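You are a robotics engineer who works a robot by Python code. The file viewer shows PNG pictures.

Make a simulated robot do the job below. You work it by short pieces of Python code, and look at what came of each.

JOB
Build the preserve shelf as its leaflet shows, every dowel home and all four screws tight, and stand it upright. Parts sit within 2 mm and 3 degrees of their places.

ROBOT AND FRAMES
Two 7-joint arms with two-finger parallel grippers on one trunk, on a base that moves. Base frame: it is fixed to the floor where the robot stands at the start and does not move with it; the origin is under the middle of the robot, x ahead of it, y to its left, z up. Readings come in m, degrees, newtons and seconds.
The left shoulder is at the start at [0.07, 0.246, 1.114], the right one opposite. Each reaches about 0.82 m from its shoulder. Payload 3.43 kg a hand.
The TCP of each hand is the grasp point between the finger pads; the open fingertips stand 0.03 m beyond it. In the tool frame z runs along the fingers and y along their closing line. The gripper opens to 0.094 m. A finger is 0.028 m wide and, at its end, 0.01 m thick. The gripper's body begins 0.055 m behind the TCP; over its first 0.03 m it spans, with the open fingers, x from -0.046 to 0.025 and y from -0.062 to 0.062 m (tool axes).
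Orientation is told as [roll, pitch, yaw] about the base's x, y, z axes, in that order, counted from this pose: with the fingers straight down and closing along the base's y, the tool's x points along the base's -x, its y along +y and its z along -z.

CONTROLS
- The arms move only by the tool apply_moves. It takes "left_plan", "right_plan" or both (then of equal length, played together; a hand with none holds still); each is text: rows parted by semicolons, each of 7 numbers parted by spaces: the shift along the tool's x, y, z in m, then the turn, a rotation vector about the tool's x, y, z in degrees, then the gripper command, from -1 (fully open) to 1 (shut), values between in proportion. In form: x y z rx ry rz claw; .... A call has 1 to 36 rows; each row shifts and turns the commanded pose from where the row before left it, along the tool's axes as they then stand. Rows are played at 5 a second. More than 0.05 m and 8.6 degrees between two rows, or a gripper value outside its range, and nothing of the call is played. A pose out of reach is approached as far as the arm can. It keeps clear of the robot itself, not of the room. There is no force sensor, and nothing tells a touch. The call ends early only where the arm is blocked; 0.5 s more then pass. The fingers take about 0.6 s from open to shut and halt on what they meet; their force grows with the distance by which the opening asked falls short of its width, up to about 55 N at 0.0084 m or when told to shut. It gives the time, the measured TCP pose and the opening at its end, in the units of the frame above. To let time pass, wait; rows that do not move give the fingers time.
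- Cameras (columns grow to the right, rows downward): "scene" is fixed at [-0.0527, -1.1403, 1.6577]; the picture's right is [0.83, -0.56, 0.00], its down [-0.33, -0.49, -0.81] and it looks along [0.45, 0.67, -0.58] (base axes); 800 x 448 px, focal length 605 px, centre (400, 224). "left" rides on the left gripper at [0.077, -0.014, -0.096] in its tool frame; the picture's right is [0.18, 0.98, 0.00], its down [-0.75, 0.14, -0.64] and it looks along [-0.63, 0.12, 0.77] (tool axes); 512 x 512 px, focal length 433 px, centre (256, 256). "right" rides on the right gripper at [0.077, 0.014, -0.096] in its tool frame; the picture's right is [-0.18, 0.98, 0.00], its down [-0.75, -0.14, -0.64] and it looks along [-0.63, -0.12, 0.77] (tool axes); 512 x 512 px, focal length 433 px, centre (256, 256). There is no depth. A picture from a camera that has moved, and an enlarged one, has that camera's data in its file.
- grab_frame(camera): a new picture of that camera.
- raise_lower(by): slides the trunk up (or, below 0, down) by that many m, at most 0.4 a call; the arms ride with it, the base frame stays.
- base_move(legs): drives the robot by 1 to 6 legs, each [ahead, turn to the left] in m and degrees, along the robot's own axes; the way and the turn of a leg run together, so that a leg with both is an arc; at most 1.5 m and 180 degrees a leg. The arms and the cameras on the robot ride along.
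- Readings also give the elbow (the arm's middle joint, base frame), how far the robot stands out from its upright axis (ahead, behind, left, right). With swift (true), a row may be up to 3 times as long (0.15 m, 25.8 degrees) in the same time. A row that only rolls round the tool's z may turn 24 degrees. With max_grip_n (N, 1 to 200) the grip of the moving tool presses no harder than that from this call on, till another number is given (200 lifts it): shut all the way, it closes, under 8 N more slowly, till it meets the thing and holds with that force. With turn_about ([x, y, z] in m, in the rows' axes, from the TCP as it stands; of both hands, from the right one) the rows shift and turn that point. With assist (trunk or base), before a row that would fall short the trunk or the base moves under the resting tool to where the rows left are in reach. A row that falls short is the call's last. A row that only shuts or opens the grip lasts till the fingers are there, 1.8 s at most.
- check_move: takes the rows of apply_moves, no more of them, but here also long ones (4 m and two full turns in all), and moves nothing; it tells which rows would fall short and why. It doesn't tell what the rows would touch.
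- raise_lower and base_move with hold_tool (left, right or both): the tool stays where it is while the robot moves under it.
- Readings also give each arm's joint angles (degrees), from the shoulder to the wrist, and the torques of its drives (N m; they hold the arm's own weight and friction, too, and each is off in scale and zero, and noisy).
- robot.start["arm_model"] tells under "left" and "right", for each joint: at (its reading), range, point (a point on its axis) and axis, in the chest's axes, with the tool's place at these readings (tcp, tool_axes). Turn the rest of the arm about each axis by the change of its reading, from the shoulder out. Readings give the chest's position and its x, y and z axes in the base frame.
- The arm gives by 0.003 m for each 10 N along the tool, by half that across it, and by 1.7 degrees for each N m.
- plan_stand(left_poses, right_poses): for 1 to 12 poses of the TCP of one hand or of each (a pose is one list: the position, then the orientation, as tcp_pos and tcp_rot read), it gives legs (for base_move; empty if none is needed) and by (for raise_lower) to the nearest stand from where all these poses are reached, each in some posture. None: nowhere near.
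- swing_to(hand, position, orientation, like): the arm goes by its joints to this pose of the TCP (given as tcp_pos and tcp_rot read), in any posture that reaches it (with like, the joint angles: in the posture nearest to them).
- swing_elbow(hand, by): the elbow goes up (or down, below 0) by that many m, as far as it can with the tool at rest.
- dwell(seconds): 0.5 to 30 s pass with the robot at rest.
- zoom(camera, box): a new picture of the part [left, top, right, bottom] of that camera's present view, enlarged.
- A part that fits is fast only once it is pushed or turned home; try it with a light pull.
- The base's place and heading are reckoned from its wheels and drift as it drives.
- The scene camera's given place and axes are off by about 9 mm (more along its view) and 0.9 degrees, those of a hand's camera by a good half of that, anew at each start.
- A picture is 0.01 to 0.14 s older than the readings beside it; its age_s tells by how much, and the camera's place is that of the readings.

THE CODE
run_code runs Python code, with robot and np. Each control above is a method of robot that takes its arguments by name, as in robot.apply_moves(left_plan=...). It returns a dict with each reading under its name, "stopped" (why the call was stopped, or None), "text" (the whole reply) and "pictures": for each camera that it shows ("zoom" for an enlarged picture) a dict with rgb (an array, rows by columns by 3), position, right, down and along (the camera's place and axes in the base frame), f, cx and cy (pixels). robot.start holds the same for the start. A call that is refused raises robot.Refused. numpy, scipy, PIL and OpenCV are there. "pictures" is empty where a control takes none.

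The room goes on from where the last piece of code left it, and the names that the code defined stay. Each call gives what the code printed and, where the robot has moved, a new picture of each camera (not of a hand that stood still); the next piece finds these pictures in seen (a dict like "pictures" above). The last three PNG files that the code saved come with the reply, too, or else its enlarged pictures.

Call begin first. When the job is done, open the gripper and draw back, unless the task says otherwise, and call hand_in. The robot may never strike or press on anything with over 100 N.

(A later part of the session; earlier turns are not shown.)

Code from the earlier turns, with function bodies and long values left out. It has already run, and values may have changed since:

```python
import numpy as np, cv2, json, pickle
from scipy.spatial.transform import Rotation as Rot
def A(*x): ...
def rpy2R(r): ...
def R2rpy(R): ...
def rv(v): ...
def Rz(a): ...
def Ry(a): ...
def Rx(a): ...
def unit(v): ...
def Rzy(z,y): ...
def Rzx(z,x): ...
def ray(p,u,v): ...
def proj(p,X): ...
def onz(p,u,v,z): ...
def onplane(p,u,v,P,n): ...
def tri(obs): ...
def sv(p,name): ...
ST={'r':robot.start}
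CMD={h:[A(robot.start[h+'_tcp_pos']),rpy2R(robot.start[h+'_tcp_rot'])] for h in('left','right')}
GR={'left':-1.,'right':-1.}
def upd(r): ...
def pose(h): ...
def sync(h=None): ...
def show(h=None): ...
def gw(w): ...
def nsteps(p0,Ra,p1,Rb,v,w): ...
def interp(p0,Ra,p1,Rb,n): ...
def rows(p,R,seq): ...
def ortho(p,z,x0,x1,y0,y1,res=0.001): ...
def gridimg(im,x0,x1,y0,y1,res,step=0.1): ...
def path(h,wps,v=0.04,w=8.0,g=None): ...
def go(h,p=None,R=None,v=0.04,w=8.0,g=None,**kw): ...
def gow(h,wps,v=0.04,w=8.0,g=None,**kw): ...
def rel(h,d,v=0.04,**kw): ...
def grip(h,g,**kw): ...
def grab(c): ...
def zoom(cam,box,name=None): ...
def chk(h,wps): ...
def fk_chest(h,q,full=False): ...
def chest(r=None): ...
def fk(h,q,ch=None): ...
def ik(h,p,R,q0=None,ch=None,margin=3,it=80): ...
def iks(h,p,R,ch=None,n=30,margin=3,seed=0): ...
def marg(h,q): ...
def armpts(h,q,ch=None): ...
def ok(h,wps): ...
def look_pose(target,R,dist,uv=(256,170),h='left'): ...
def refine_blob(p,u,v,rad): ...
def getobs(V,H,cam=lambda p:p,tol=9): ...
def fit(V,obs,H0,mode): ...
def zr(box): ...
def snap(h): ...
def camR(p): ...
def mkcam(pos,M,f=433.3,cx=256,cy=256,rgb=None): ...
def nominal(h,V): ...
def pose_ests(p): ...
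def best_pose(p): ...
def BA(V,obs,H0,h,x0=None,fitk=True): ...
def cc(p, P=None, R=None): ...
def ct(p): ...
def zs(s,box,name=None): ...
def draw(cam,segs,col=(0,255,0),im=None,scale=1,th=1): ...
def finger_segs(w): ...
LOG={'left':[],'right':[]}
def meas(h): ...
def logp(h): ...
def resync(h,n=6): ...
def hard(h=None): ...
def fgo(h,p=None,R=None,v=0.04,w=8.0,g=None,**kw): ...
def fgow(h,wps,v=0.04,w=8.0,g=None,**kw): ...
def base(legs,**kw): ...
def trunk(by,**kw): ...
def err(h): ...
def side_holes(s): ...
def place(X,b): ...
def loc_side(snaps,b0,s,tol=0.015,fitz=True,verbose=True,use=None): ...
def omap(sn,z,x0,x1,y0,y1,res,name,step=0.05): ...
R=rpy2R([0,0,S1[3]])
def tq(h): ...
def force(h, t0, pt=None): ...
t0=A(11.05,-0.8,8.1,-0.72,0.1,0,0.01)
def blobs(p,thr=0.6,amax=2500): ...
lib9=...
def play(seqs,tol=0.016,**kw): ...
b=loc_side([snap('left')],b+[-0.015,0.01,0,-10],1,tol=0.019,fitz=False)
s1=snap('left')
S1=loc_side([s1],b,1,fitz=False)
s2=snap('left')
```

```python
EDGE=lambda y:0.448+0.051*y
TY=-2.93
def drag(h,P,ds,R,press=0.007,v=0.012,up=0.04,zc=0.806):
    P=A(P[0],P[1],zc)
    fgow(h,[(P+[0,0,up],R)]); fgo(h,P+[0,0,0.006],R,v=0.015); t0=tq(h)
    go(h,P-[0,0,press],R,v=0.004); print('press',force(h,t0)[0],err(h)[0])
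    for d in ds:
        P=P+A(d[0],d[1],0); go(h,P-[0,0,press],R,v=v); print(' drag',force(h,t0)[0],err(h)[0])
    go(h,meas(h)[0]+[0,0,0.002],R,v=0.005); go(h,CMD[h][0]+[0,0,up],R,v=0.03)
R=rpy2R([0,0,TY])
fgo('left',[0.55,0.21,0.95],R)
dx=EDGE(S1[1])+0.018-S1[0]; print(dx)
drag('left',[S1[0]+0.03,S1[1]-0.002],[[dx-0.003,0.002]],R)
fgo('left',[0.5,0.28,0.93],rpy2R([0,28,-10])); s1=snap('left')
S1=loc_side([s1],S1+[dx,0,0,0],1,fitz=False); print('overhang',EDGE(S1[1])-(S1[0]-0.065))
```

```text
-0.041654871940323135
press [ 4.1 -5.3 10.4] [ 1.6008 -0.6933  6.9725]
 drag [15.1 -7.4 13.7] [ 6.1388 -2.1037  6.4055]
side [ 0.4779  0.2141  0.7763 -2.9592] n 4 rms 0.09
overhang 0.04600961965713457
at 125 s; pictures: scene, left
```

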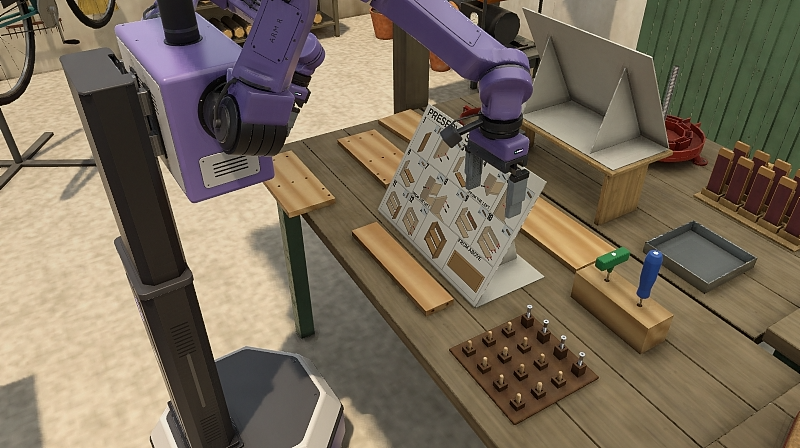

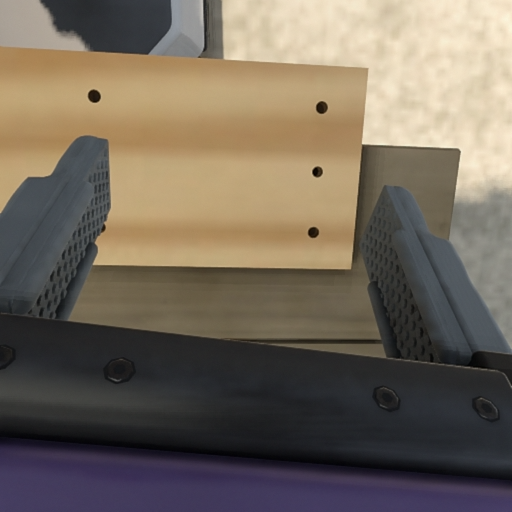

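```python
EA=Rz(TY)@A(1,0,0); EB=Rz(TY)@A(0,1,0); EZ=A(0,0,1)
def fam(h,p,R,ch=None,n=40,k=5):
    Q=iks(h,p,R,ch,n); Q.sort(key=lambda q:-marg(h,q).min())
    out=[]
    for q in Q:
        if all(np.abs(q-o).max()>35 for o in out): out.append(q)
    for q in out[:k]: print('  ',np.round(q),'m',round(marg(h,q).min()),'elbow',np.round(armpts(h,q,ch)[3],2))
    return out
for sgn in (1,-1):
    print('cam side',sgn)
    fam('left',[0.36,0.217,0.768],Rzx(EA,sgn*EB))
    print(' handover'); fam('left',[0.54,0.05,1.0],Rzx(-EB,sgn*EA))
show('left')
```

```text
cam side 1
   [ -21.   53.  103.  104.  110. -107.   75.] m 40 elbow [0.18 0.46 1.01]
   [ -47.   43.  136.  104. -147.   86. -157.] m 11 elbow [0.09 0.43 1.02]
   [ 129.  141.  -38.  104. -150.   82. -153.] m 6 elbow [0.08 0.42 1.03]
   [127. 144. -34. 104.  72. -79.  75.] m 3 elbow [0.06 0.41 1.03]
   [  23.   46.   50.  104.  161. -150.  101.] m 3 elbow [0.31 0.44 0.99]
 handover
   [ 96.  58.  47. 121.  44. -48. 135.] m 23 elbow [0.42 0.48 1.19]
   [123.  11.   6. 121. 109. -95. 123.] m 23 elbow [0.5  0.3  1.33]
   [ 112.   45.   28.  121. -145.   59.  -88.] m 19 elbow [0.45 0.44 1.25]
   [ 31.  62. 119. 121. 145.  46. -26.] m 19 elbow [0.34 0.49 1.07]
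   [ 53.  65.  95. 121.   5. -43. 164.] m 8 elbow [0.36 0.5  1.11]
cam side -1
   [ -17.   53.   98.  104.  113. -110. -104.] m 40 elbow [0.19 0.46 1.01]
   [  -3.   53.   82.  104. -137.  120.   -2.] m 27 elbow [0.23 0.46 1.  ]
   [  18.   48.   56.  104.  151. -142.  -85.] m 13 elbow [0.29 0.45 0.99]
   [ 160.  127.  -78.  104.  110. -108. -105.] m 10 elbow [0.18 0.46 1.01]
   [ -52.   38.  144.  104. -151.   80.   28.] m 3 elbow [0.07 0.41 1.03]
 handover
   [ 29.  62. 121. 121. -13. -46.  -0.] m 23 elbow [0.34 0.49 1.06]
   [ 86.  62.  59. 121.  32. -45. -37.] m 23 elbow [0.4  0.49 1.17]
   [116.  38.  21. 121.  77. -66. -59.] m 23 elbow [0.47 0.42 1.27]
   [ 34.  63. 116. 121. 147.  45. 152.] m 17 elbow [0.34 0.49 1.07]
   [ 124.  -12.   -4.  121.  139. -125.  -43.] m 11 elbow [0.5  0.19 1.33]
left [0.5017 0.2794 0.929 ] [-0.2, 27.7, -10.0] w 0.0938 q [123.0, 57.9, 35.1, 121.4, -39.5, -96.1, 66.9] tq [10.25, -3.67, 8.01, -1.53, 0.52, -0.29, -0.02]
at 125 s; pictures: none, as the robot has not moved
```

```python
RH=Rzx(EA,-EB)
pg=A(S1[0],S1[1],0.768)-EA*0.065
for mid in ([0.5,0.45,0.92],[0.52,0.4,0.9],[0.48,0.5,0.88]):
    wp=[(mid,rpy2R([0,0,40])),(A(mid)+[0,0,-0.03],Rzx([1,0,-1],[-0.3,-1,-0.3])),([0.37,0.45,0.82],RH),(pg-EA*0.06+[0,0.1,0],RH),(pg-EA*0.06,RH)]
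    print(chk('left',wp))
```

```text
every row is in reach
every row is in reach
every row is in reach
at 125 s; pictures: scene
```

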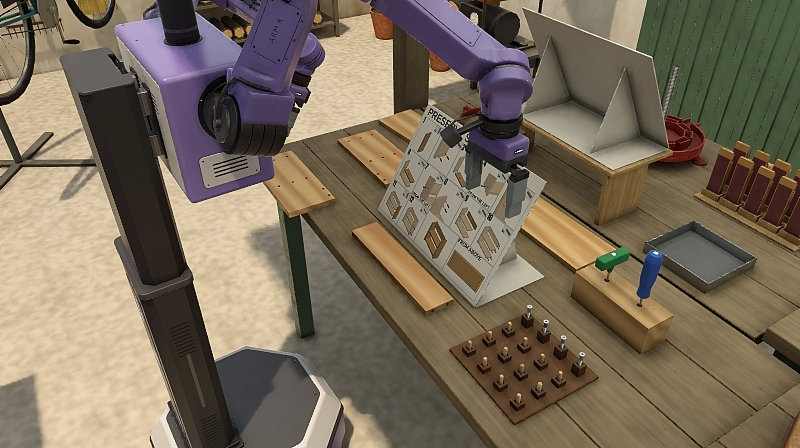

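```python
mid=[0.5,0.45,0.92]
wp=[(mid,rpy2R([0,0,40])),(A(mid)+[0,0,-0.03],Rzx([1,0,-1],[-0.3,-1,-0.3])),([0.36,0.45,0.82],RH),(pg-EA*0.06+[0,0.1,0],RH),(pg-EA*0.06,RH)]
fgow('left',wp); show('left'); print(err('left'),ST['r']['left_elbow'])
```

```text
left [0.3554 0.2196 0.768 ] [-90.0, -0.2, 87.3] w 0.0938 q [135.3, 134.8, -47.5, 103.5, -146.4, 89.7, 20.3] tq [-4.08, -2.88, 0.22, 4.36, -0.51, 0.17, 0.04]
(array([ 2.1005, -0.7264, -0.0098]), array([ 0.2057, -0.0698,  0.2359])) [0.1023, 0.4397, 1.0232]
at 132 s; pictures: scene, left
```

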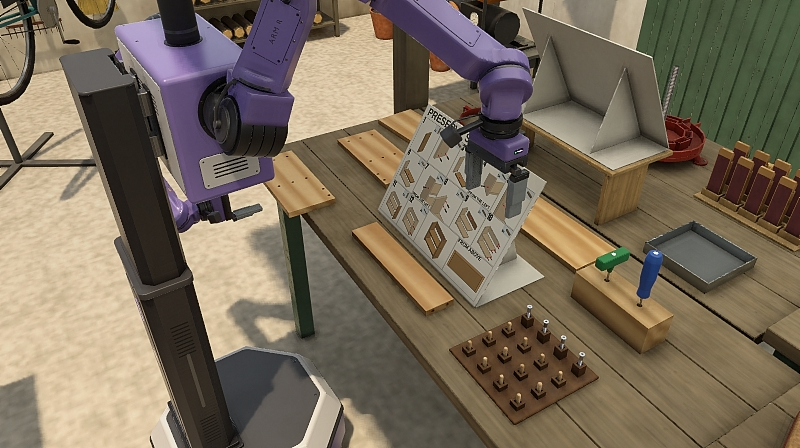

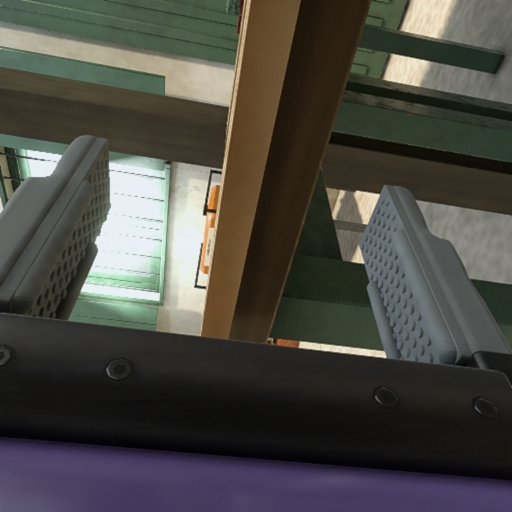

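```python
resync('left',2)
G=pg+EA*0.012
RHo=Rzx(-EB,-EA)
print(chk('left',[(G,RH),(G+[0.0,0,0.05],RH),([0.55,0.22,0.88],RH),([0.56,0.2,0.95],Rzx(EA-EB,-EA-EB)),([0.55,0.053,1.0],RHo)]))
fgo('left',pg-EA*0.02,RH,g=gw(0.05)); fgo('left',G,RH,v=0.008); print(err('left'))
t0=tq('left')
grip('left',1,max_grip_n=200); go('left'); print(ST['r']['left_width'],err('left'),force('left',t0))
go('left',G+[0,0,0.03],RH,v=0.006); print(ST['r']['left_width'],err('left'),force('left',t0))
```

```text
resync left [ 2.2757 -0.785  -0.8907] [-0.025  -0.1697  0.1506]
left hand would fall short: row 5 (row 5: joint 1, 5 at its end (1 is at the shoulder); short by 0.104 m and 30.0 degrees; another posture of the arm reaches the last pose; with assist the robot looks for a place from which the rows are in reach)
(array([-1.5861,  0.3992,  1.5112]), array([ 0.1327, -0.0276,  0.1657]))
0.0202 (array([-1.3088,  0.7121,  1.3971]), array([ 0.1361, -0.2376,  0.1311])) (array([ 0.4,  0.5, -0.2]), array([ 0.04,  0.2 , -0.12]))
0.0202 (array([-1.2891,  0.1429, -0.3064]), array([0.1181, 0.2607, 0.1547])) (array([ 1.9, -1.4, -6.3]), array([-0.01, -0.05,  0.2 ]))
at 136 s; pictures: scene, left
```

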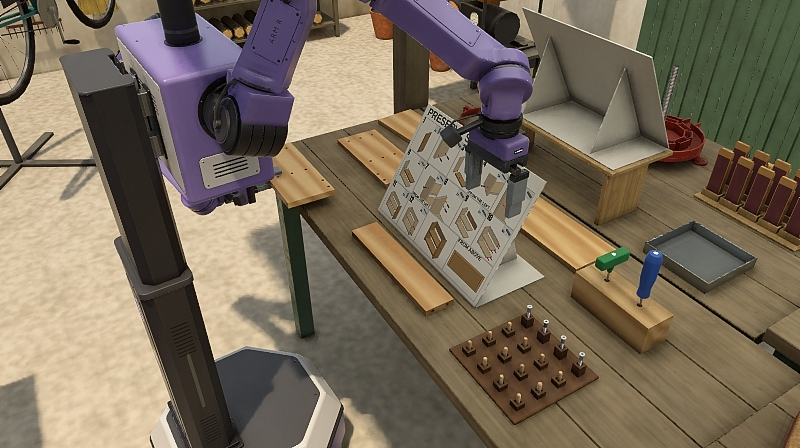

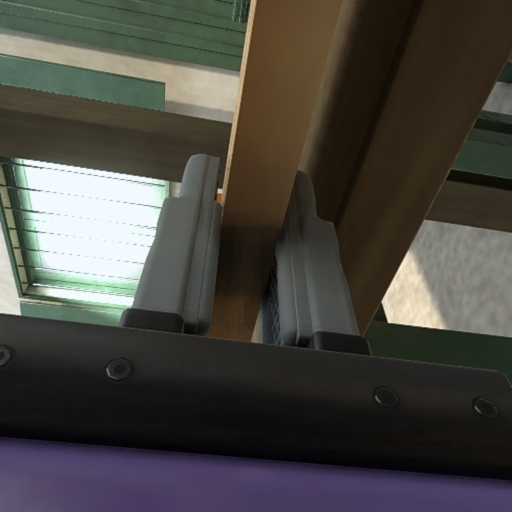

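```python
s=snap('left'); z=zs(s,[170,100,370,300],'a.png')
c=ct(s)
for u,v in[(251,0),(338,0),(226,190),(297,175)]: print(onplane(c,u,v,[0,0,-0.012],[0,0,1]))
print(GR, ST['r']['left_width'])
zoom('scene',[230,130,350,220],'b.png')
```

```text
[ 0.0679 -0.0088 -0.012 ]
[ 0.0708  0.0073 -0.012 ]
[ 0.0262 -0.0078 -0.012 ]
[ 0.0334  0.0085 -0.012 ]
{'left': 1, 'right': -1.0} 0.0202
at 136 s; pictures: a.png, b.png
```

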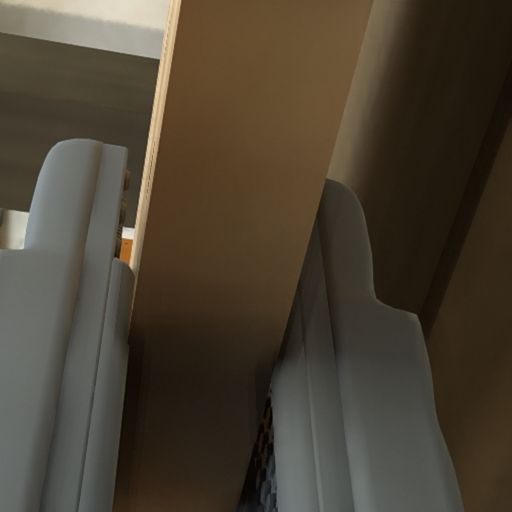

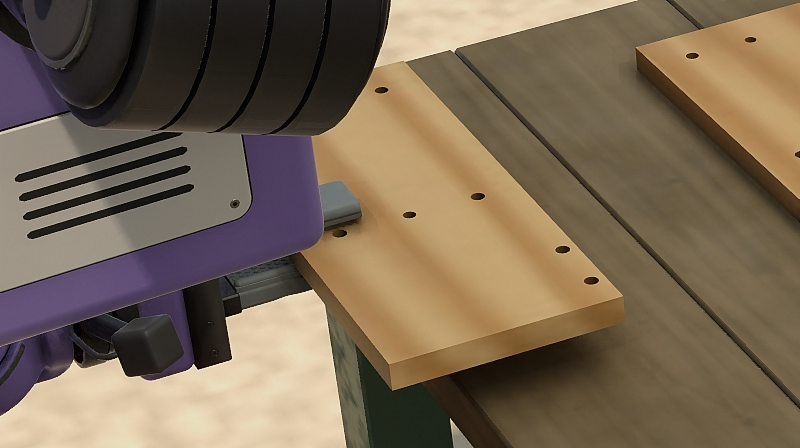

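```python
fgow('left',[(G+[0.03,0,0.07],RH),([0.56,0.26,0.88],RH)],v=0.025); show('left'); print(ST['r']['left_elbow'])
for z in (0.92,1.0):
  for x in (0.55,0.6):
    print(x,z,chk('left',[([x+0.02,0.2,z],Rzx(EA-EB,-EA-EB)),([x,0.053,z],RHo)]))
```

```text
left [0.5601 0.2602 0.8811] [-89.8, 0.0, 87.2] w 0.0202 q [149.1, 118.0, -32.2, 126.2, -102.9, 64.8, 14.5] tq [2.93, -5.11, 6.15, 6.38, -1.18, 0.26, 0.04]
[0.1862, 0.4936, 1.052]
0.55 0.92 left hand would fall short: row 2 (row 2: joint 1, 5 at its end (1 is at the shoulder); short by 0.116 m and 35.0 degrees; another posture of the arm reaches the last pose; with assist the robot looks for a place from which the rows are in reach)
0.6 0.92 left hand would fall short: row 2 (row 2: joint 1, 5 at its end (1 is at the shoulder); short by 0.142 m and 44.0 degrees; another posture of the arm reaches the last pose; with assist the robot looks for a place from which the rows are in reach)
0.55 1.0 every row is in reach
0.6 1.0 left hand would fall short: row 2 (row 2: joint 1, 5 at its end (1 is at the shoulder); short by 0.124 m and 38.0 degrees; another posture of the arm reaches the last pose; with assist the robot looks for a place from which the rows are in reach)
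at 138 s; pictures: scene, left
```

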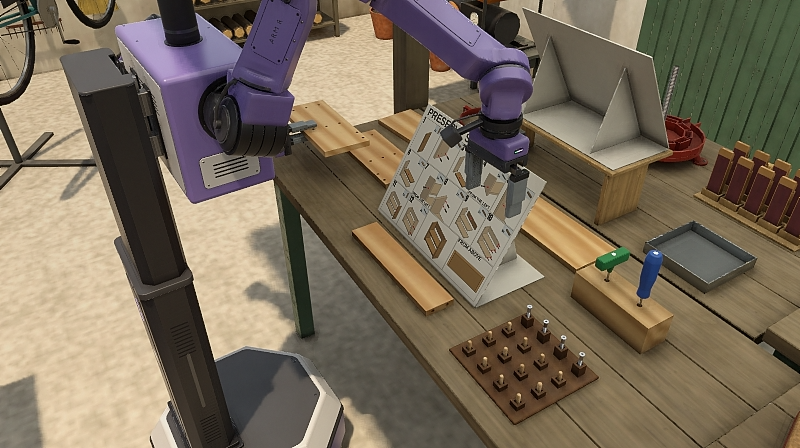

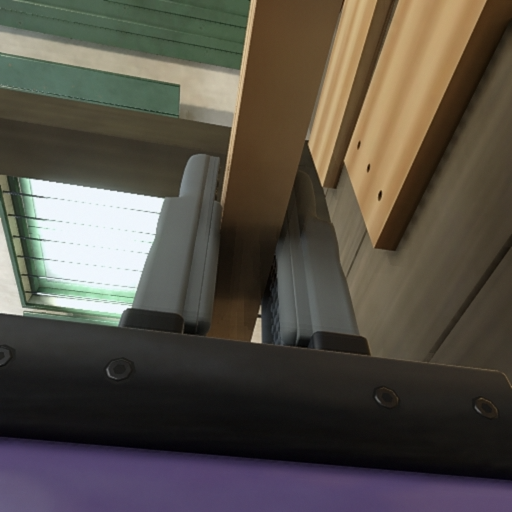

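```python
fgo('left',[0.57,0.33,0.92],RH,v=0.025)
RAIL=A(0.528,-0.2535,0.776,-2.2)
for yaw in (90,-90):
    Rr=rpy2R([0,0,yaw+RAIL[3]])
    print(yaw,chk('right',[([0.54,-0.4,0.97],rpy2R([0,0,yaw/2])),([0.528,-0.2535,0.88],Rr),([0.528,-0.2535,0.792],Rr),([0.528,-0.2535,0.83],Rr),([0.535,0.0,0.83],Rr),([0.535,0.0,0.792],Rr)]))
Rr=rpy2R([0,0,90+RAIL[3]])
fgow('right',[([0.54,-0.4,0.97],rpy2R([0,0,45])),([0.528,-0.2535,0.88],Rr)],g=gw(0.086)); fgo('right',[0.528,-0.2535,0.83],Rr,v=0.02); resync('right',3); show('right')
```

```text
90 right hand would fall short: row 5 (row 5: the arm would meet the robot's body; short by 0.089 m and 0.0 degrees; another posture of the arm reaches the last pose; with assist the robot looks for a place from which the rows are in reach)
-90 right hand would fall short: row 5, 6 (row 5: the arm would meet the robot's body; short by 0.179 m and 0.0 degrees; another posture of the arm reaches the last pose; with assist the robot looks for a place from which the rows are in reach)
resync right [ 0.6339  0.7812 -0.0376] [ 0.0893 -0.144   0.0578]
right [ 0.5281 -0.2532  0.8298] [-0.2, -0.2, 87.9] w 0.0859 q [128.9, 1.5, -0.7, 127.1, -8.2, -1.8, -80.4] tq [12.07, -0.62, -0.15, -1.5, 0.01, 0.06, 0.04]
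at 144 s; pictures: scene, right, left
```

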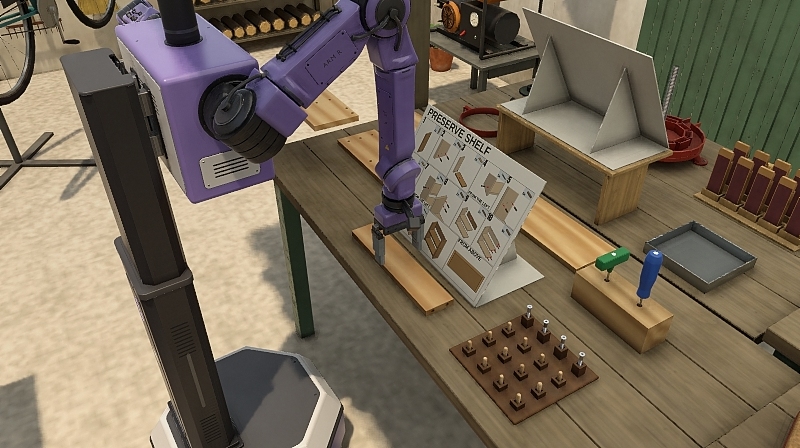

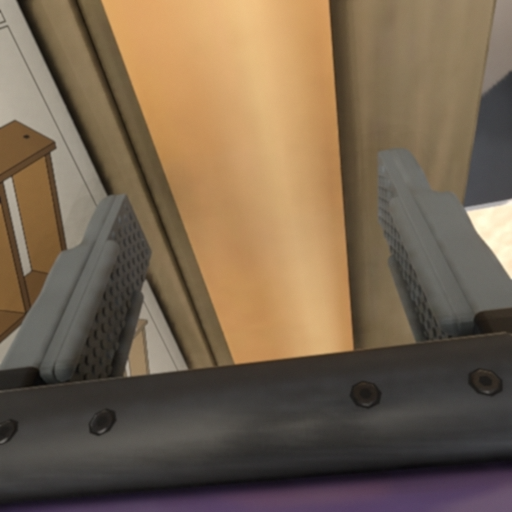

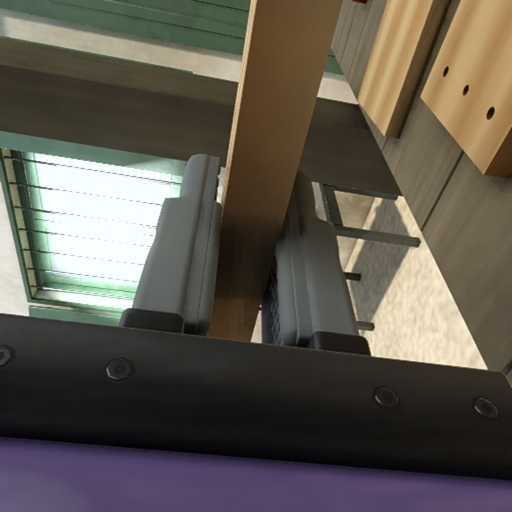

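```python
d=Rz(RAIL[3])@A(0,1,0)
g0=A(RAIL[0],RAIL[1],0.792)-d*0.10; g1=g0+d*0.245; print(g0,g1)
if ok('right',[(g0+[0,0,0.038],Rr),(g0,Rr),(g1,Rr),(g1+[0,0,0.05],Rr)]):
    fgo('right',g0+[0,0,0.038],Rr); fgo('right',g0,Rr,v=0.008); print(err('right'))
    grip('right',1,max_grip_n=40); go('right'); print(ST['r']['right_width'],err('right'))
    go('right',g1,Rr,v=0.02); print(err('right'))
    grip('right',gw(0.088)); rel('right',[0,0,0.05],v=0.02)
```

```text
[ 0.5242 -0.3534  0.792 ] [ 0.5336 -0.1086  0.792 ]
(array([-1.2095, -0.1176, -0.1246]), array([-0.1805,  0.034 ,  0.0628]))
0.0698 (array([-0.5696,  0.3147, -0.2889]), array([-0.2113,  0.0218,  0.1726]))
(array([-0.8851, -0.5317,  0.4001]), array([-0.2642,  0.197 ,  0.0075]))
at 155 s; pictures: scene, right
```

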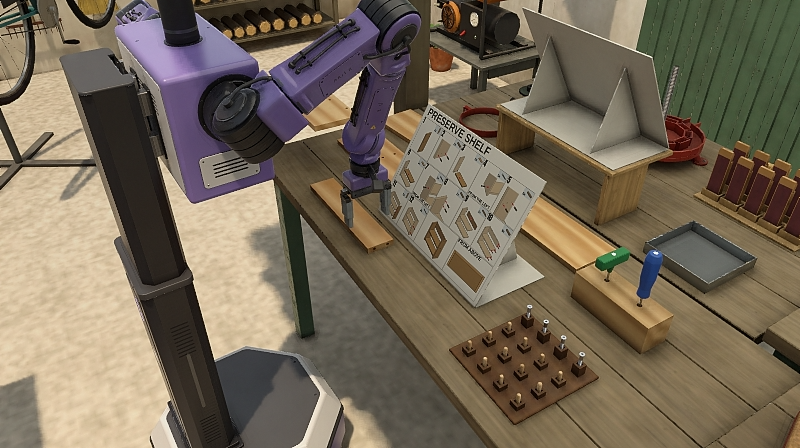

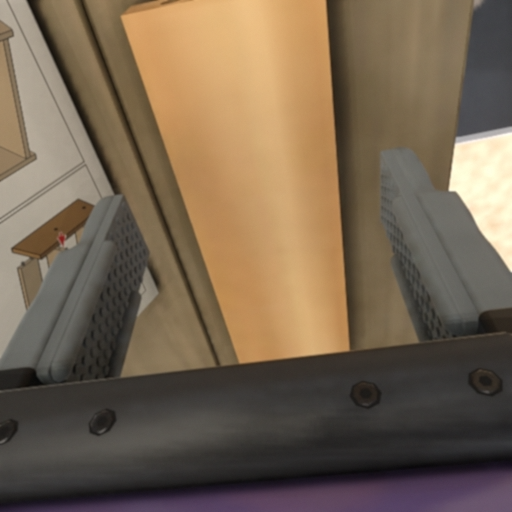

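```python
RAIL=A(0.5374,-0.0087,0.776,-2.2)
fgo('right',[0.54,-0.3,0.9],Rr); show('right')
HO=A(0.55,0.0,1.0)
def Tp(a,y,z): 
    e=A(EDGE(y),y,z); return e+EA*a
for sg in (1,-1):
    RRo=Rzx(EB,-sg*EA); RRs=Rzx(EA,sg*EB)
    wp=[([0.56,-0.3,0.95],rpy2R([0,0,sg*0+ (0 if sg==1 else 180)])),([0.55,-0.2,1.0],RRo),(HO-EB*0.04,RRo),([0.56,-0.22,0.98],Rzx(EA+EB,sg*(EB-EA))),([0.5,-0.36,0.86],RRs),(Tp(-0.025,-0.35,0.768),RRs),(Tp(-0.1,-0.35,0.768),RRs)]
    print(sg,chk('right',wp))
    fam('right',HO-EB*0.04,RRo); print(); fam('right',Tp(-0.025,-0.35,0.768),RRs)
```

```text
right [ 0.5406 -0.3009  0.8992] [0.0, -0.2, 87.9] w 0.0878 q [146.1, 41.7, 2.2, 130.1, -66.2, -41.9, -27.2] tq [9.92, -5.24, 4.32, -2.23, 0.04, -0.08, 0.11]
1 every row is in reach
   [111.  45.  29. 123.  75. -55. -64.] m 21 elbow [ 0.45 -0.44  1.25]
   [ 74.  64.  72. 123.  28. -36. -39.] m 21 elbow [ 0.39 -0.49  1.14]
   [ 28.  61. 121. 123. -15. -37.  -4.] m 21 elbow [ 0.33 -0.49  1.06]
   [ 28.  61. 121. 123. 146.  37. 157.] m 15 elbow [ 0.33 -0.49  1.06]
   [ 125.  -13.   -2.  123.  144. -122.  -45.] m 10 elbow [ 0.49 -0.18  1.33]

   [  -7.   68.   94.  103.  127. -115.  -87.] m 37 elbow [ 0.23 -0.5   1.06]
   [   5.   68.   80.  103. -128.  121.   14.] m 36 elbow [ 0.25 -0.5   1.06]
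   [ 127.  128.  -27.  103. -138.   84.   36.] m 19 elbow [ 0.11 -0.47  1.06]
   [125. 131. -23. 103.  86. -81. -95.] m 16 elbow [ 0.1  -0.46  1.06]
   [  41.   57.   34.  103. -134.  153.   -5.] m 11 elbow [ 0.34 -0.48  1.05]
-1 right hand would fall short: row 3, 5, 6, 7 (row 3: joint 1, 2 at its end (1 is at the shoulder); short by 0.05 m and 0.0 degrees; another posture of the arm reaches the last pose; with assist the robot looks for a place from which the rows are in reach)
   [ 107.   50.   34.  123. -139.   50.  -89.] m 21 elbow [ 0.44 -0.46  1.23]
   [123.  13.   8. 123. 113. -91. 118.] m 21 elbow [ 0.5  -0.31  1.32]
   [105.  51.  36. 123.  65. -49. 119.] m 21 elbow [ 0.44 -0.46  1.22]
   [ 70.  64.  76. 123.  24. -36. 143.] m 21 elbow [ 0.38 -0.5   1.13]
   [ 26.  61. 123. 123. 144.  38. -22.] m 20 elbow [ 0.33 -0.49  1.05]

   [   0.   68.   85.  103.  131. -118.   95.] m 33 elbow [ 0.24 -0.5   1.06]
   [ -34.   64.  126.  103.  111. -101.   88.] m 21 elbow [ 0.18 -0.5   1.06]
   [ 127.  128.  -27.  103. -138.   84. -144.] m 19 elbow [ 0.11 -0.47  1.06]
   [123. 133. -20. 103.  82. -78.  85.] m 14 elbow [ 0.09 -0.45  1.06]
   [ -45.   59.  141.  103. -134.   92. -150.] m 6 elbow [ 0.14 -0.49  1.06]
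at 156 s; pictures: scene, right
```

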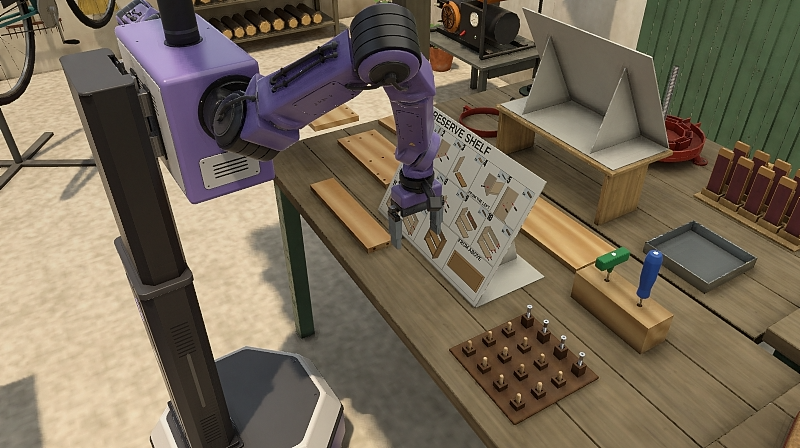

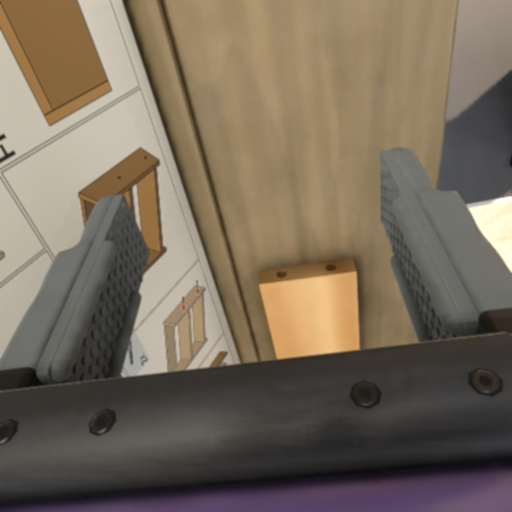

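```python
def boxpts(c,hs,n=7):
    g=np.stack(np.meshgrid(*[np.linspace(-1,1,n if h>0.02 else 2)*h for h in hs],indexing='ij'),-1).reshape(-1,3); return g+A(c)
def tab(P):
    P=A(P); d=P-A(EDGE(0),0,0); return np.stack([d@EA,d@EB,P[...,2]],-1)   # a (depth from edge), b (along edge, 0 at y=0), z
def leaf_clear(P):
    t=tab(P); a,b,z=t[...,0],t[...,1],t[...,2]
    n=unit([-0.262,0,0.16]); df=(a-0.156)*n[0]+(z-0.76)*n[2]
    return np.max([df,z-1.028,b+0.008,-0.455-b,a-0.36],0).min()
def chest_clear(P):
    c,C=chest(); t=(A(P)-c)@C; return np.max([t[:,0]-0.15,np.abs(t[:,1])-0.11,-0.2-t[:,2]],0).min()
def sweep(h,wps,pts,start=None):
    old=CMD[h]
    if start: CMD[h]=start
    seq=path(h,wps,0.015,4); CMD[h]=old
    W=[pts@R.T+p for p,R,g in seq]
    print('leaflet',round(min(leaf_clear(w) for w in W),3),'chest',round(min(chest_clear(w) for w in W),3),'zmin',round(min(w[:,2].min() for w in W),3))
BRD=boxpts([0,0,0.053],[0.15,0.008,0.065])
RRo=Rzx(EB,-EA); RRs=Rzx(EA,EB)
wl=[([0.57,0.2,1.0],Rzx(EA-EB,-EA-EB)),(HO+EB*0.053,RHo)]
sweep('left',wl,BRD); print(chk('left',wl))
wr=[([0.52,-0.17,1.0],RRo),([0.51,-0.3,0.99],Rzx(EA+EB,EB-EA)),([0.5,-0.42,0.93],RRs),([0.43,-0.38,0.82],RRs)]
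sweep('right',wr,BRD,[HO-EB*0.053,RRo])
w0=[([0.56,-0.3,0.95],rpy2R([0,0,0])),([0.54,-0.2,1.0],RRo)]
print(chk('right',w0+[(HO-EB*0.053,RRo)]+wr))
fgow('right',w0,g=gw(0.06)); show('right')
fgow('left',wl,v=0.025,w=6); show('left')
```

```text
leaflet 0.02 chest 0.073 zmin 0.919
every row is in reach
leaflet 0.02 chest 0.047 zmin 0.812
every row is in reach
right [ 0.5386 -0.2     0.9993] [89.9, 0.2, -2.9] w 0.0598 q [160.0, 102.1, -8.6, 118.0, 6.1, -68.3, -3.8] tq [7.06, -7.94, 6.32, 2.73, 0.74, -0.06, 0.12]
left [0.5511 0.0532 1.001 ] [-89.7, 0.0, -2.9] w 0.0202 q [118.9, 32.2, 17.4, 118.9, -136.4, 72.5, 82.3] tq [12.01, -0.98, 7.78, -0.96, 0.6, 1.45, 0.04]
at 166 s; pictures: scene, right, left
```

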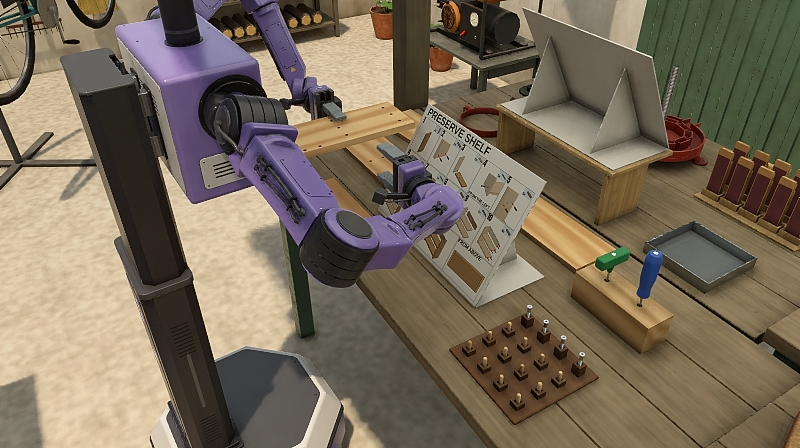

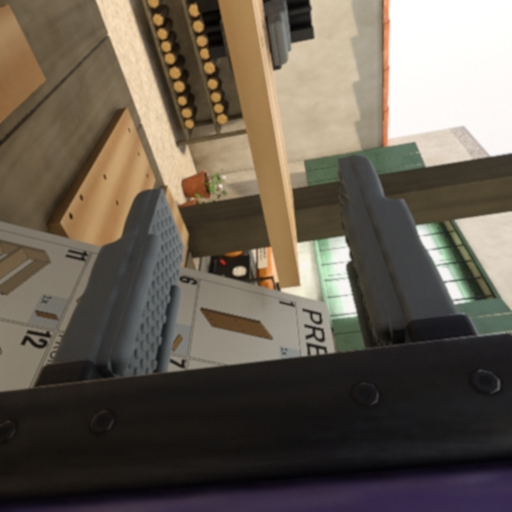

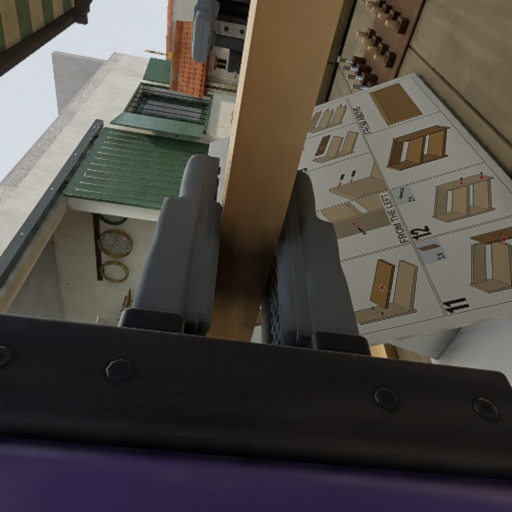

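```python
pl,Rl=meas('left'); cen=pl+Rl@A(0,0,0.053); print(cen)
tg=cen-EB*0.053
print(chk('right',[(tg,RRo)]+wr))
fgo('right',tg,RRo,v=0.02); print(err('right')); t0=tq('right')
grip('right',1,max_grip_n=200); go('right'); print(ST['r']['right_width'],err('right'),err('left'),force('right',t0))
```

```text
[0.5483 0.     1.0003]
right hand would fall short: row 1 (row 1: joint 1, 2 at its end (1 is at the shoulder); short by 0.025 m and 0.0 degrees; another posture of the arm reaches the last pose; with assist the robot looks for a place from which the rows are in reach)
Traceback (most recent call last):
  File "code44", line 5, in <module>
    fgo('right',tg,RRo,v=0.02); print(err('right')); t0=tq('right')
    ~~~^^^^^^^^^^^^^^^^^^^^^^^
RuntimeError: right hand would fall short: row 1 (row 1: joint 1, 2 at its end (1 is at the shoulder); short by 0.025 m and 0.0 degrees; another posture of the arm reaches the last pose; with assist the robot looks for a place from which the rows are in reach)
at 166 s; pictures: scene
```

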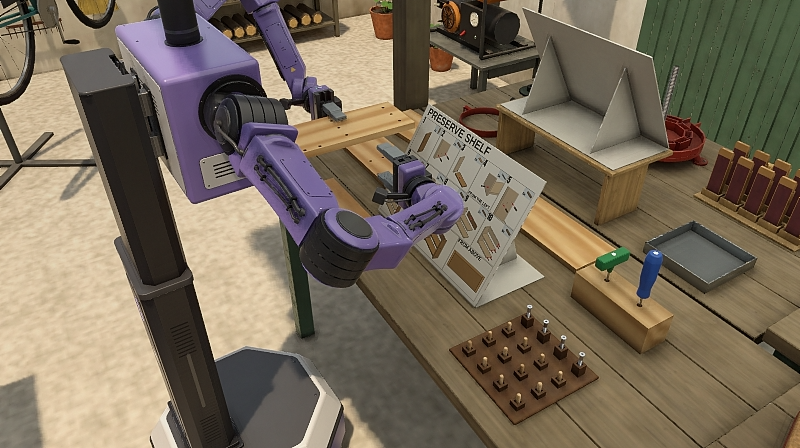

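```python
def elbow(h,by):
    r=upd(robot.swing_elbow(hand=h,by=by)); print(h,'q',r[h+'_joint angles'],'elbow',r[h+'_elbow'],err(h)); return r
print(ST['r']['right_elbow'])
elbow('right',0.2)
print(chk('right',[(tg,RRo)]+wr))
```

```text
[0.2457, -0.5274, 1.1198]
right q [163.9, 99.3, -14.0, 117.8, 9.5, -67.6, -7.1] elbow [0.2544, -0.5317, 1.1324] (array([-0.3611, -0.824 , -0.9905]), array([-0.0988,  0.2081, -0.0339]))
right hand would fall short: row 1 (row 1: joint 1, 2 at its end (1 is at the shoulder); short by 0.025 m and 0.0 degrees; another posture of the arm reaches the last pose; with assist the robot looks for a place from which the rows are in reach)
at 166 s; pictures: scene
```

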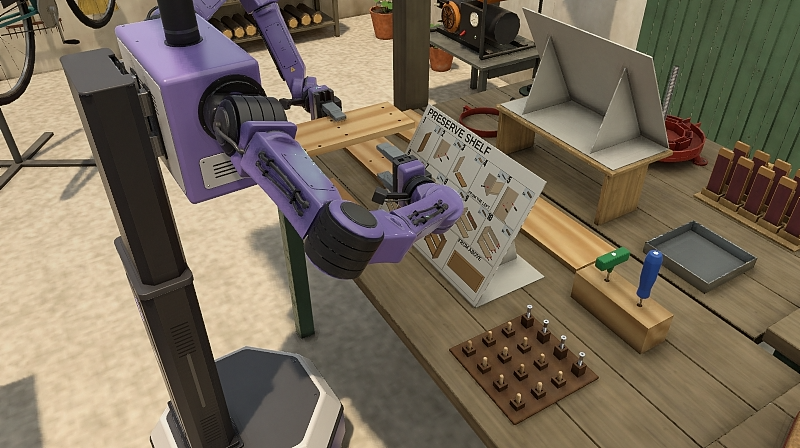

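```python
def simswing(h,p,R,like):
    q1,e=ik(h,p,R,like); q0=A(ST['r'][h+'_joint angles']); print('to',np.round(q1),'e',round(e,4))
    for t in np.linspace(0,1,7):
        q=q0+(q1-q0)*t; pp,RR=fk(h,q); a=armpts(h,q); print('  tcp',np.round(pp,3),'z',np.round(RR[:,2],2),'wrist',np.round(a[5],2),'elbow',np.round(a[3],2))
    return q1
def swing(h,p,R,like=None):
    kw={} if like is None else dict(like=[float(x) for x in like])
    r=upd(robot.swing_to(hand=h,position=[float(x) for x in p],orientation=[float(x) for x in R2rpy(R)],**kw))
    CMD[h]=[A(p),R.copy()]; LOG[h]=[]; logp(h); print(h,'q',r[h+'_joint angles'],'elbow',r[h+'_elbow'],err(h)); return r
q=simswing('right',[0.54,-0.2,1.0],RRo,[110,75,40,118,35,-65,-25])
```

```text
to [111.  85.  33. 118.  25. -67. -21.] e 0.0001
  tcp [ 0.54  -0.201  0.999] z [ 0.05  1.   -0.  ] wrist [ 0.53 -0.39  1.  ] elbow [ 0.26 -0.53  1.13]
  tcp [ 0.54  -0.211  0.999] z [ 0.07  1.   -0.01] wrist [ 0.53 -0.4   1.  ] elbow [ 0.25 -0.53  1.15]
  tcp [ 0.54  -0.217  0.999] z [ 0.09  1.   -0.02] wrist [ 0.52 -0.41  1.  ] elbow [ 0.26 -0.54  1.16]
  tcp [ 0.54  -0.219  0.999] z [ 0.09  1.   -0.03] wrist [ 0.52 -0.41  1.  ] elbow [ 0.26 -0.54  1.17]
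  tcp [ 0.541 -0.216  0.999] z [ 0.08  1.   -0.03] wrist [ 0.53 -0.41  1.  ] elbow [ 0.27 -0.54  1.18]
  tcp [ 0.54 -0.21  1.  ] z [ 0.07  1.   -0.02] wrist [ 0.53 -0.4   1.  ] elbow [ 0.28 -0.54  1.18]
  tcp [ 0.54 -0.2   1.  ] z [0.05 1.   0.  ] wrist [ 0.53 -0.39  1.  ] elbow [ 0.29 -0.53  1.18]
at 166 s; pictures: none, as the robot has not moved
```

```python
swing('right',[0.54,-0.2,1.0],RRo,q)
print(chk('right',[(tg,RRo)]+wr))
fgo('right',tg,RRo,v=0.02); print(err('right')); t0=tq('right')
grip('right',1,max_grip_n=200); go('right'); print(ST['r']['right_width'],err('right'),err('left'),force('right',t0))
```

```text
right q [115.7, 84.9, 28.6, 118.1, 25.7, -67.3, -21.2] elbow [0.2879, -0.535, 1.1859] (array([-0.8748,  0.2934,  0.7089]), array([-0.0121, -0.2869,  0.0405]))
every row is in reach
(array([ 0.0476,  1.3042, -0.9055]), array([-0.0317, -0.2943,  0.0498]))
0.0206 (array([ 0.0571,  1.1326, -0.7947]), array([-0.0156, -0.1474,  0.0498])) (array([-2.1796,  0.4253,  0.9807]), array([0.2278, 0.011 , 0.1506])) (array([-0.4,  2.6, -1.6]), array([ 0.38, -0.08, -0.19]))
at 172 s; pictures: scene, right
```

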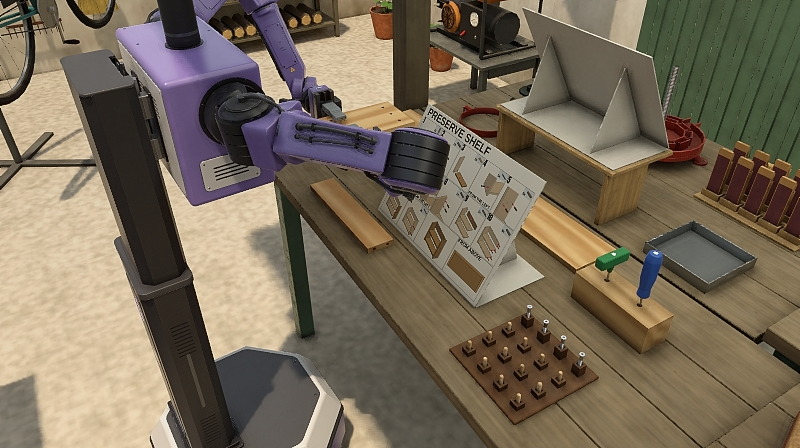

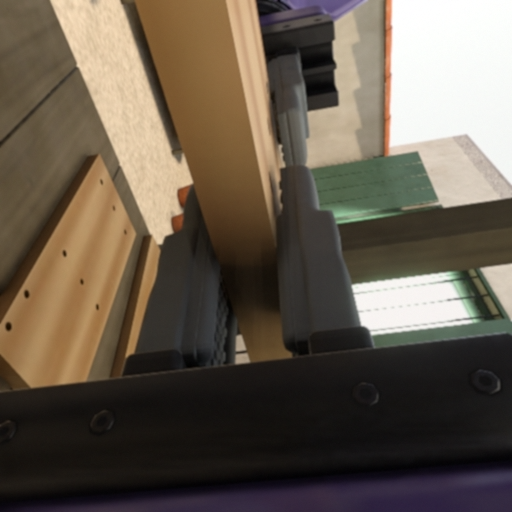

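```python
grip('left',gw(0.07)); fgo('left',CMD['left'][0]+EB*0.14,None,v=0.02)
fgow('right',wr,v=0.02,w=5); show('right'); print(err('right'))
```

```text
right [ 0.4319 -0.3799  0.8176] [89.6, 0.1, -92.9] w 0.0206 q [109.7, 133.5, -0.9, 114.8, 77.9, -65.8, -96.2] tq [-2.46, -2.28, 3.12, 4.99, -0.57, -1.3, 0.06]
(array([ 2.0269,  0.0772, -1.9346]), array([0.1274, 0.3907, 0.0869]))
at 181 s; pictures: scene, right, left
```

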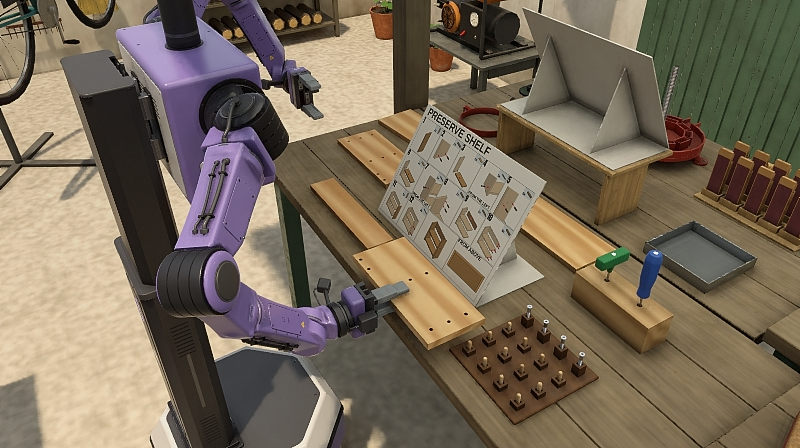

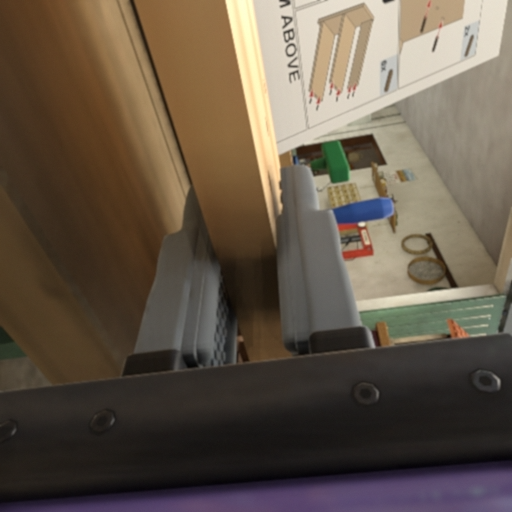

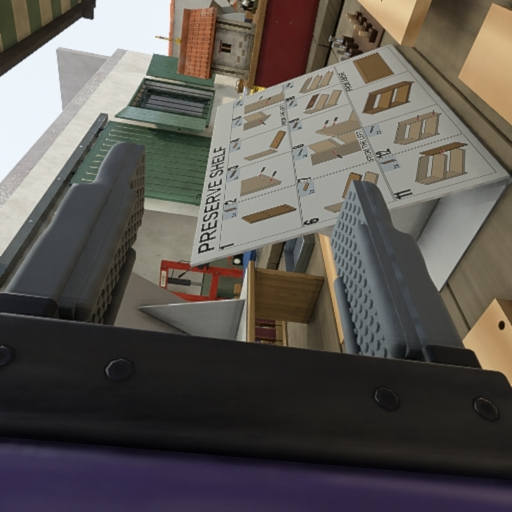

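```python
P=Tp(-0.0365,-0.35,0.768)
fgo('right',P+[0,0,0.035],RRs,v=0.015); t0=tq('right'); print(err('right'))
for dz in (0.02,0.01,0.004,0.001):
    go('right',P+[0,0,dz],RRs,v=0.005); print(dz,err('right')[0],force('right',t0)[0])
zoom('scene',[330,220,510,370],'a.png')
```

```text
(array([ 0.1218, -0.2952, -1.0047]), array([0.0901, 0.4206, 0.0388]))
0.02 [-0.2289  0.172  -0.6378] [-0.3  0.5  1.3]
0.01 [ 0.1119  0.058  -0.3101] [-0.3  0.9  1.6]
0.004 [ 0.5289 -0.6913 -0.2876] [-0.9  0.3  2.4]
0.001 [ 0.0882 -0.7144 -0.1502] [-0.7  0.1  2.8]
at 186 s; pictures: scene, right, a.png
```

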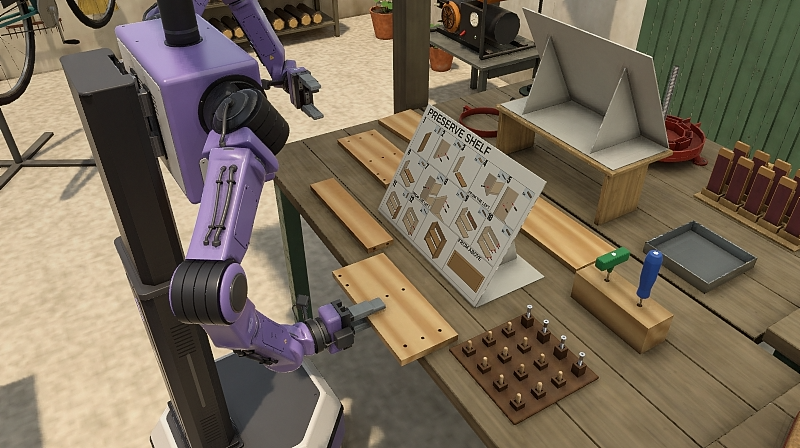

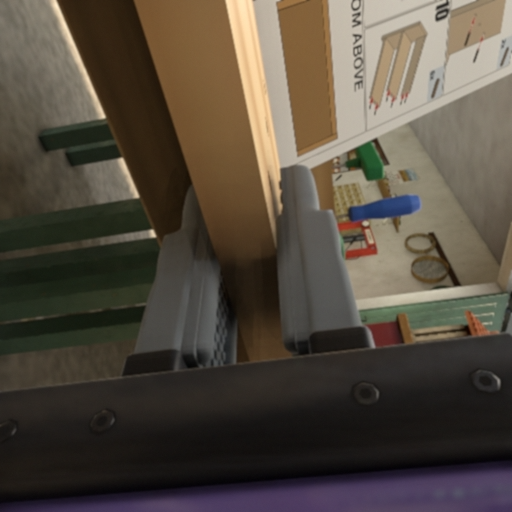

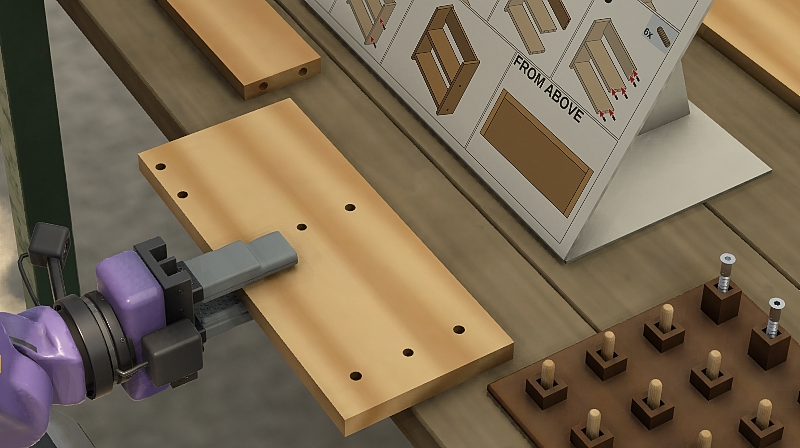

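```python
go('right',P,RRs,v=0.005); grip('right',gw(0.04)); fgo('right',P-EA*0.06,RRs,v=0.015)
grip('right',gw(0.008)); fgo('right',P-EA*0.055+[0,0,0.009],RRs,v=0.01); t0=tq('right')
fgo('right',Tp(-0.033,-0.35,0.777),RRs,v=0.006); print(err('right')[0],force('right',t0)[0])
fgo('right',Tp(-0.08,-0.35,0.78),RRs,v=0.02)
show('right')
wp=[([0.40,-0.48,0.86],RRs),([0.5,-0.47,0.93],Rzx([1,0,-1],[-0.4,1,-0.4])),([0.54,-0.38,0.95],rpy2R([0,0,-20]))]
print(chk('right',wp))
```

```text
[-0.6769  0.4875 -0.0133] [-6.3 -1.5  4.1]
right [ 0.3496 -0.3455  0.7799] [89.9, -0.1, -92.8] w 0.0086 q [115.6, 132.2, -20.6, 103.9, 82.8, -86.8, -90.8] tq [-4.62, -3.64, 0.15, 3.28, -0.27, -0.85, 0.13]
every row is in reach
at 194 s; pictures: scene, right
```

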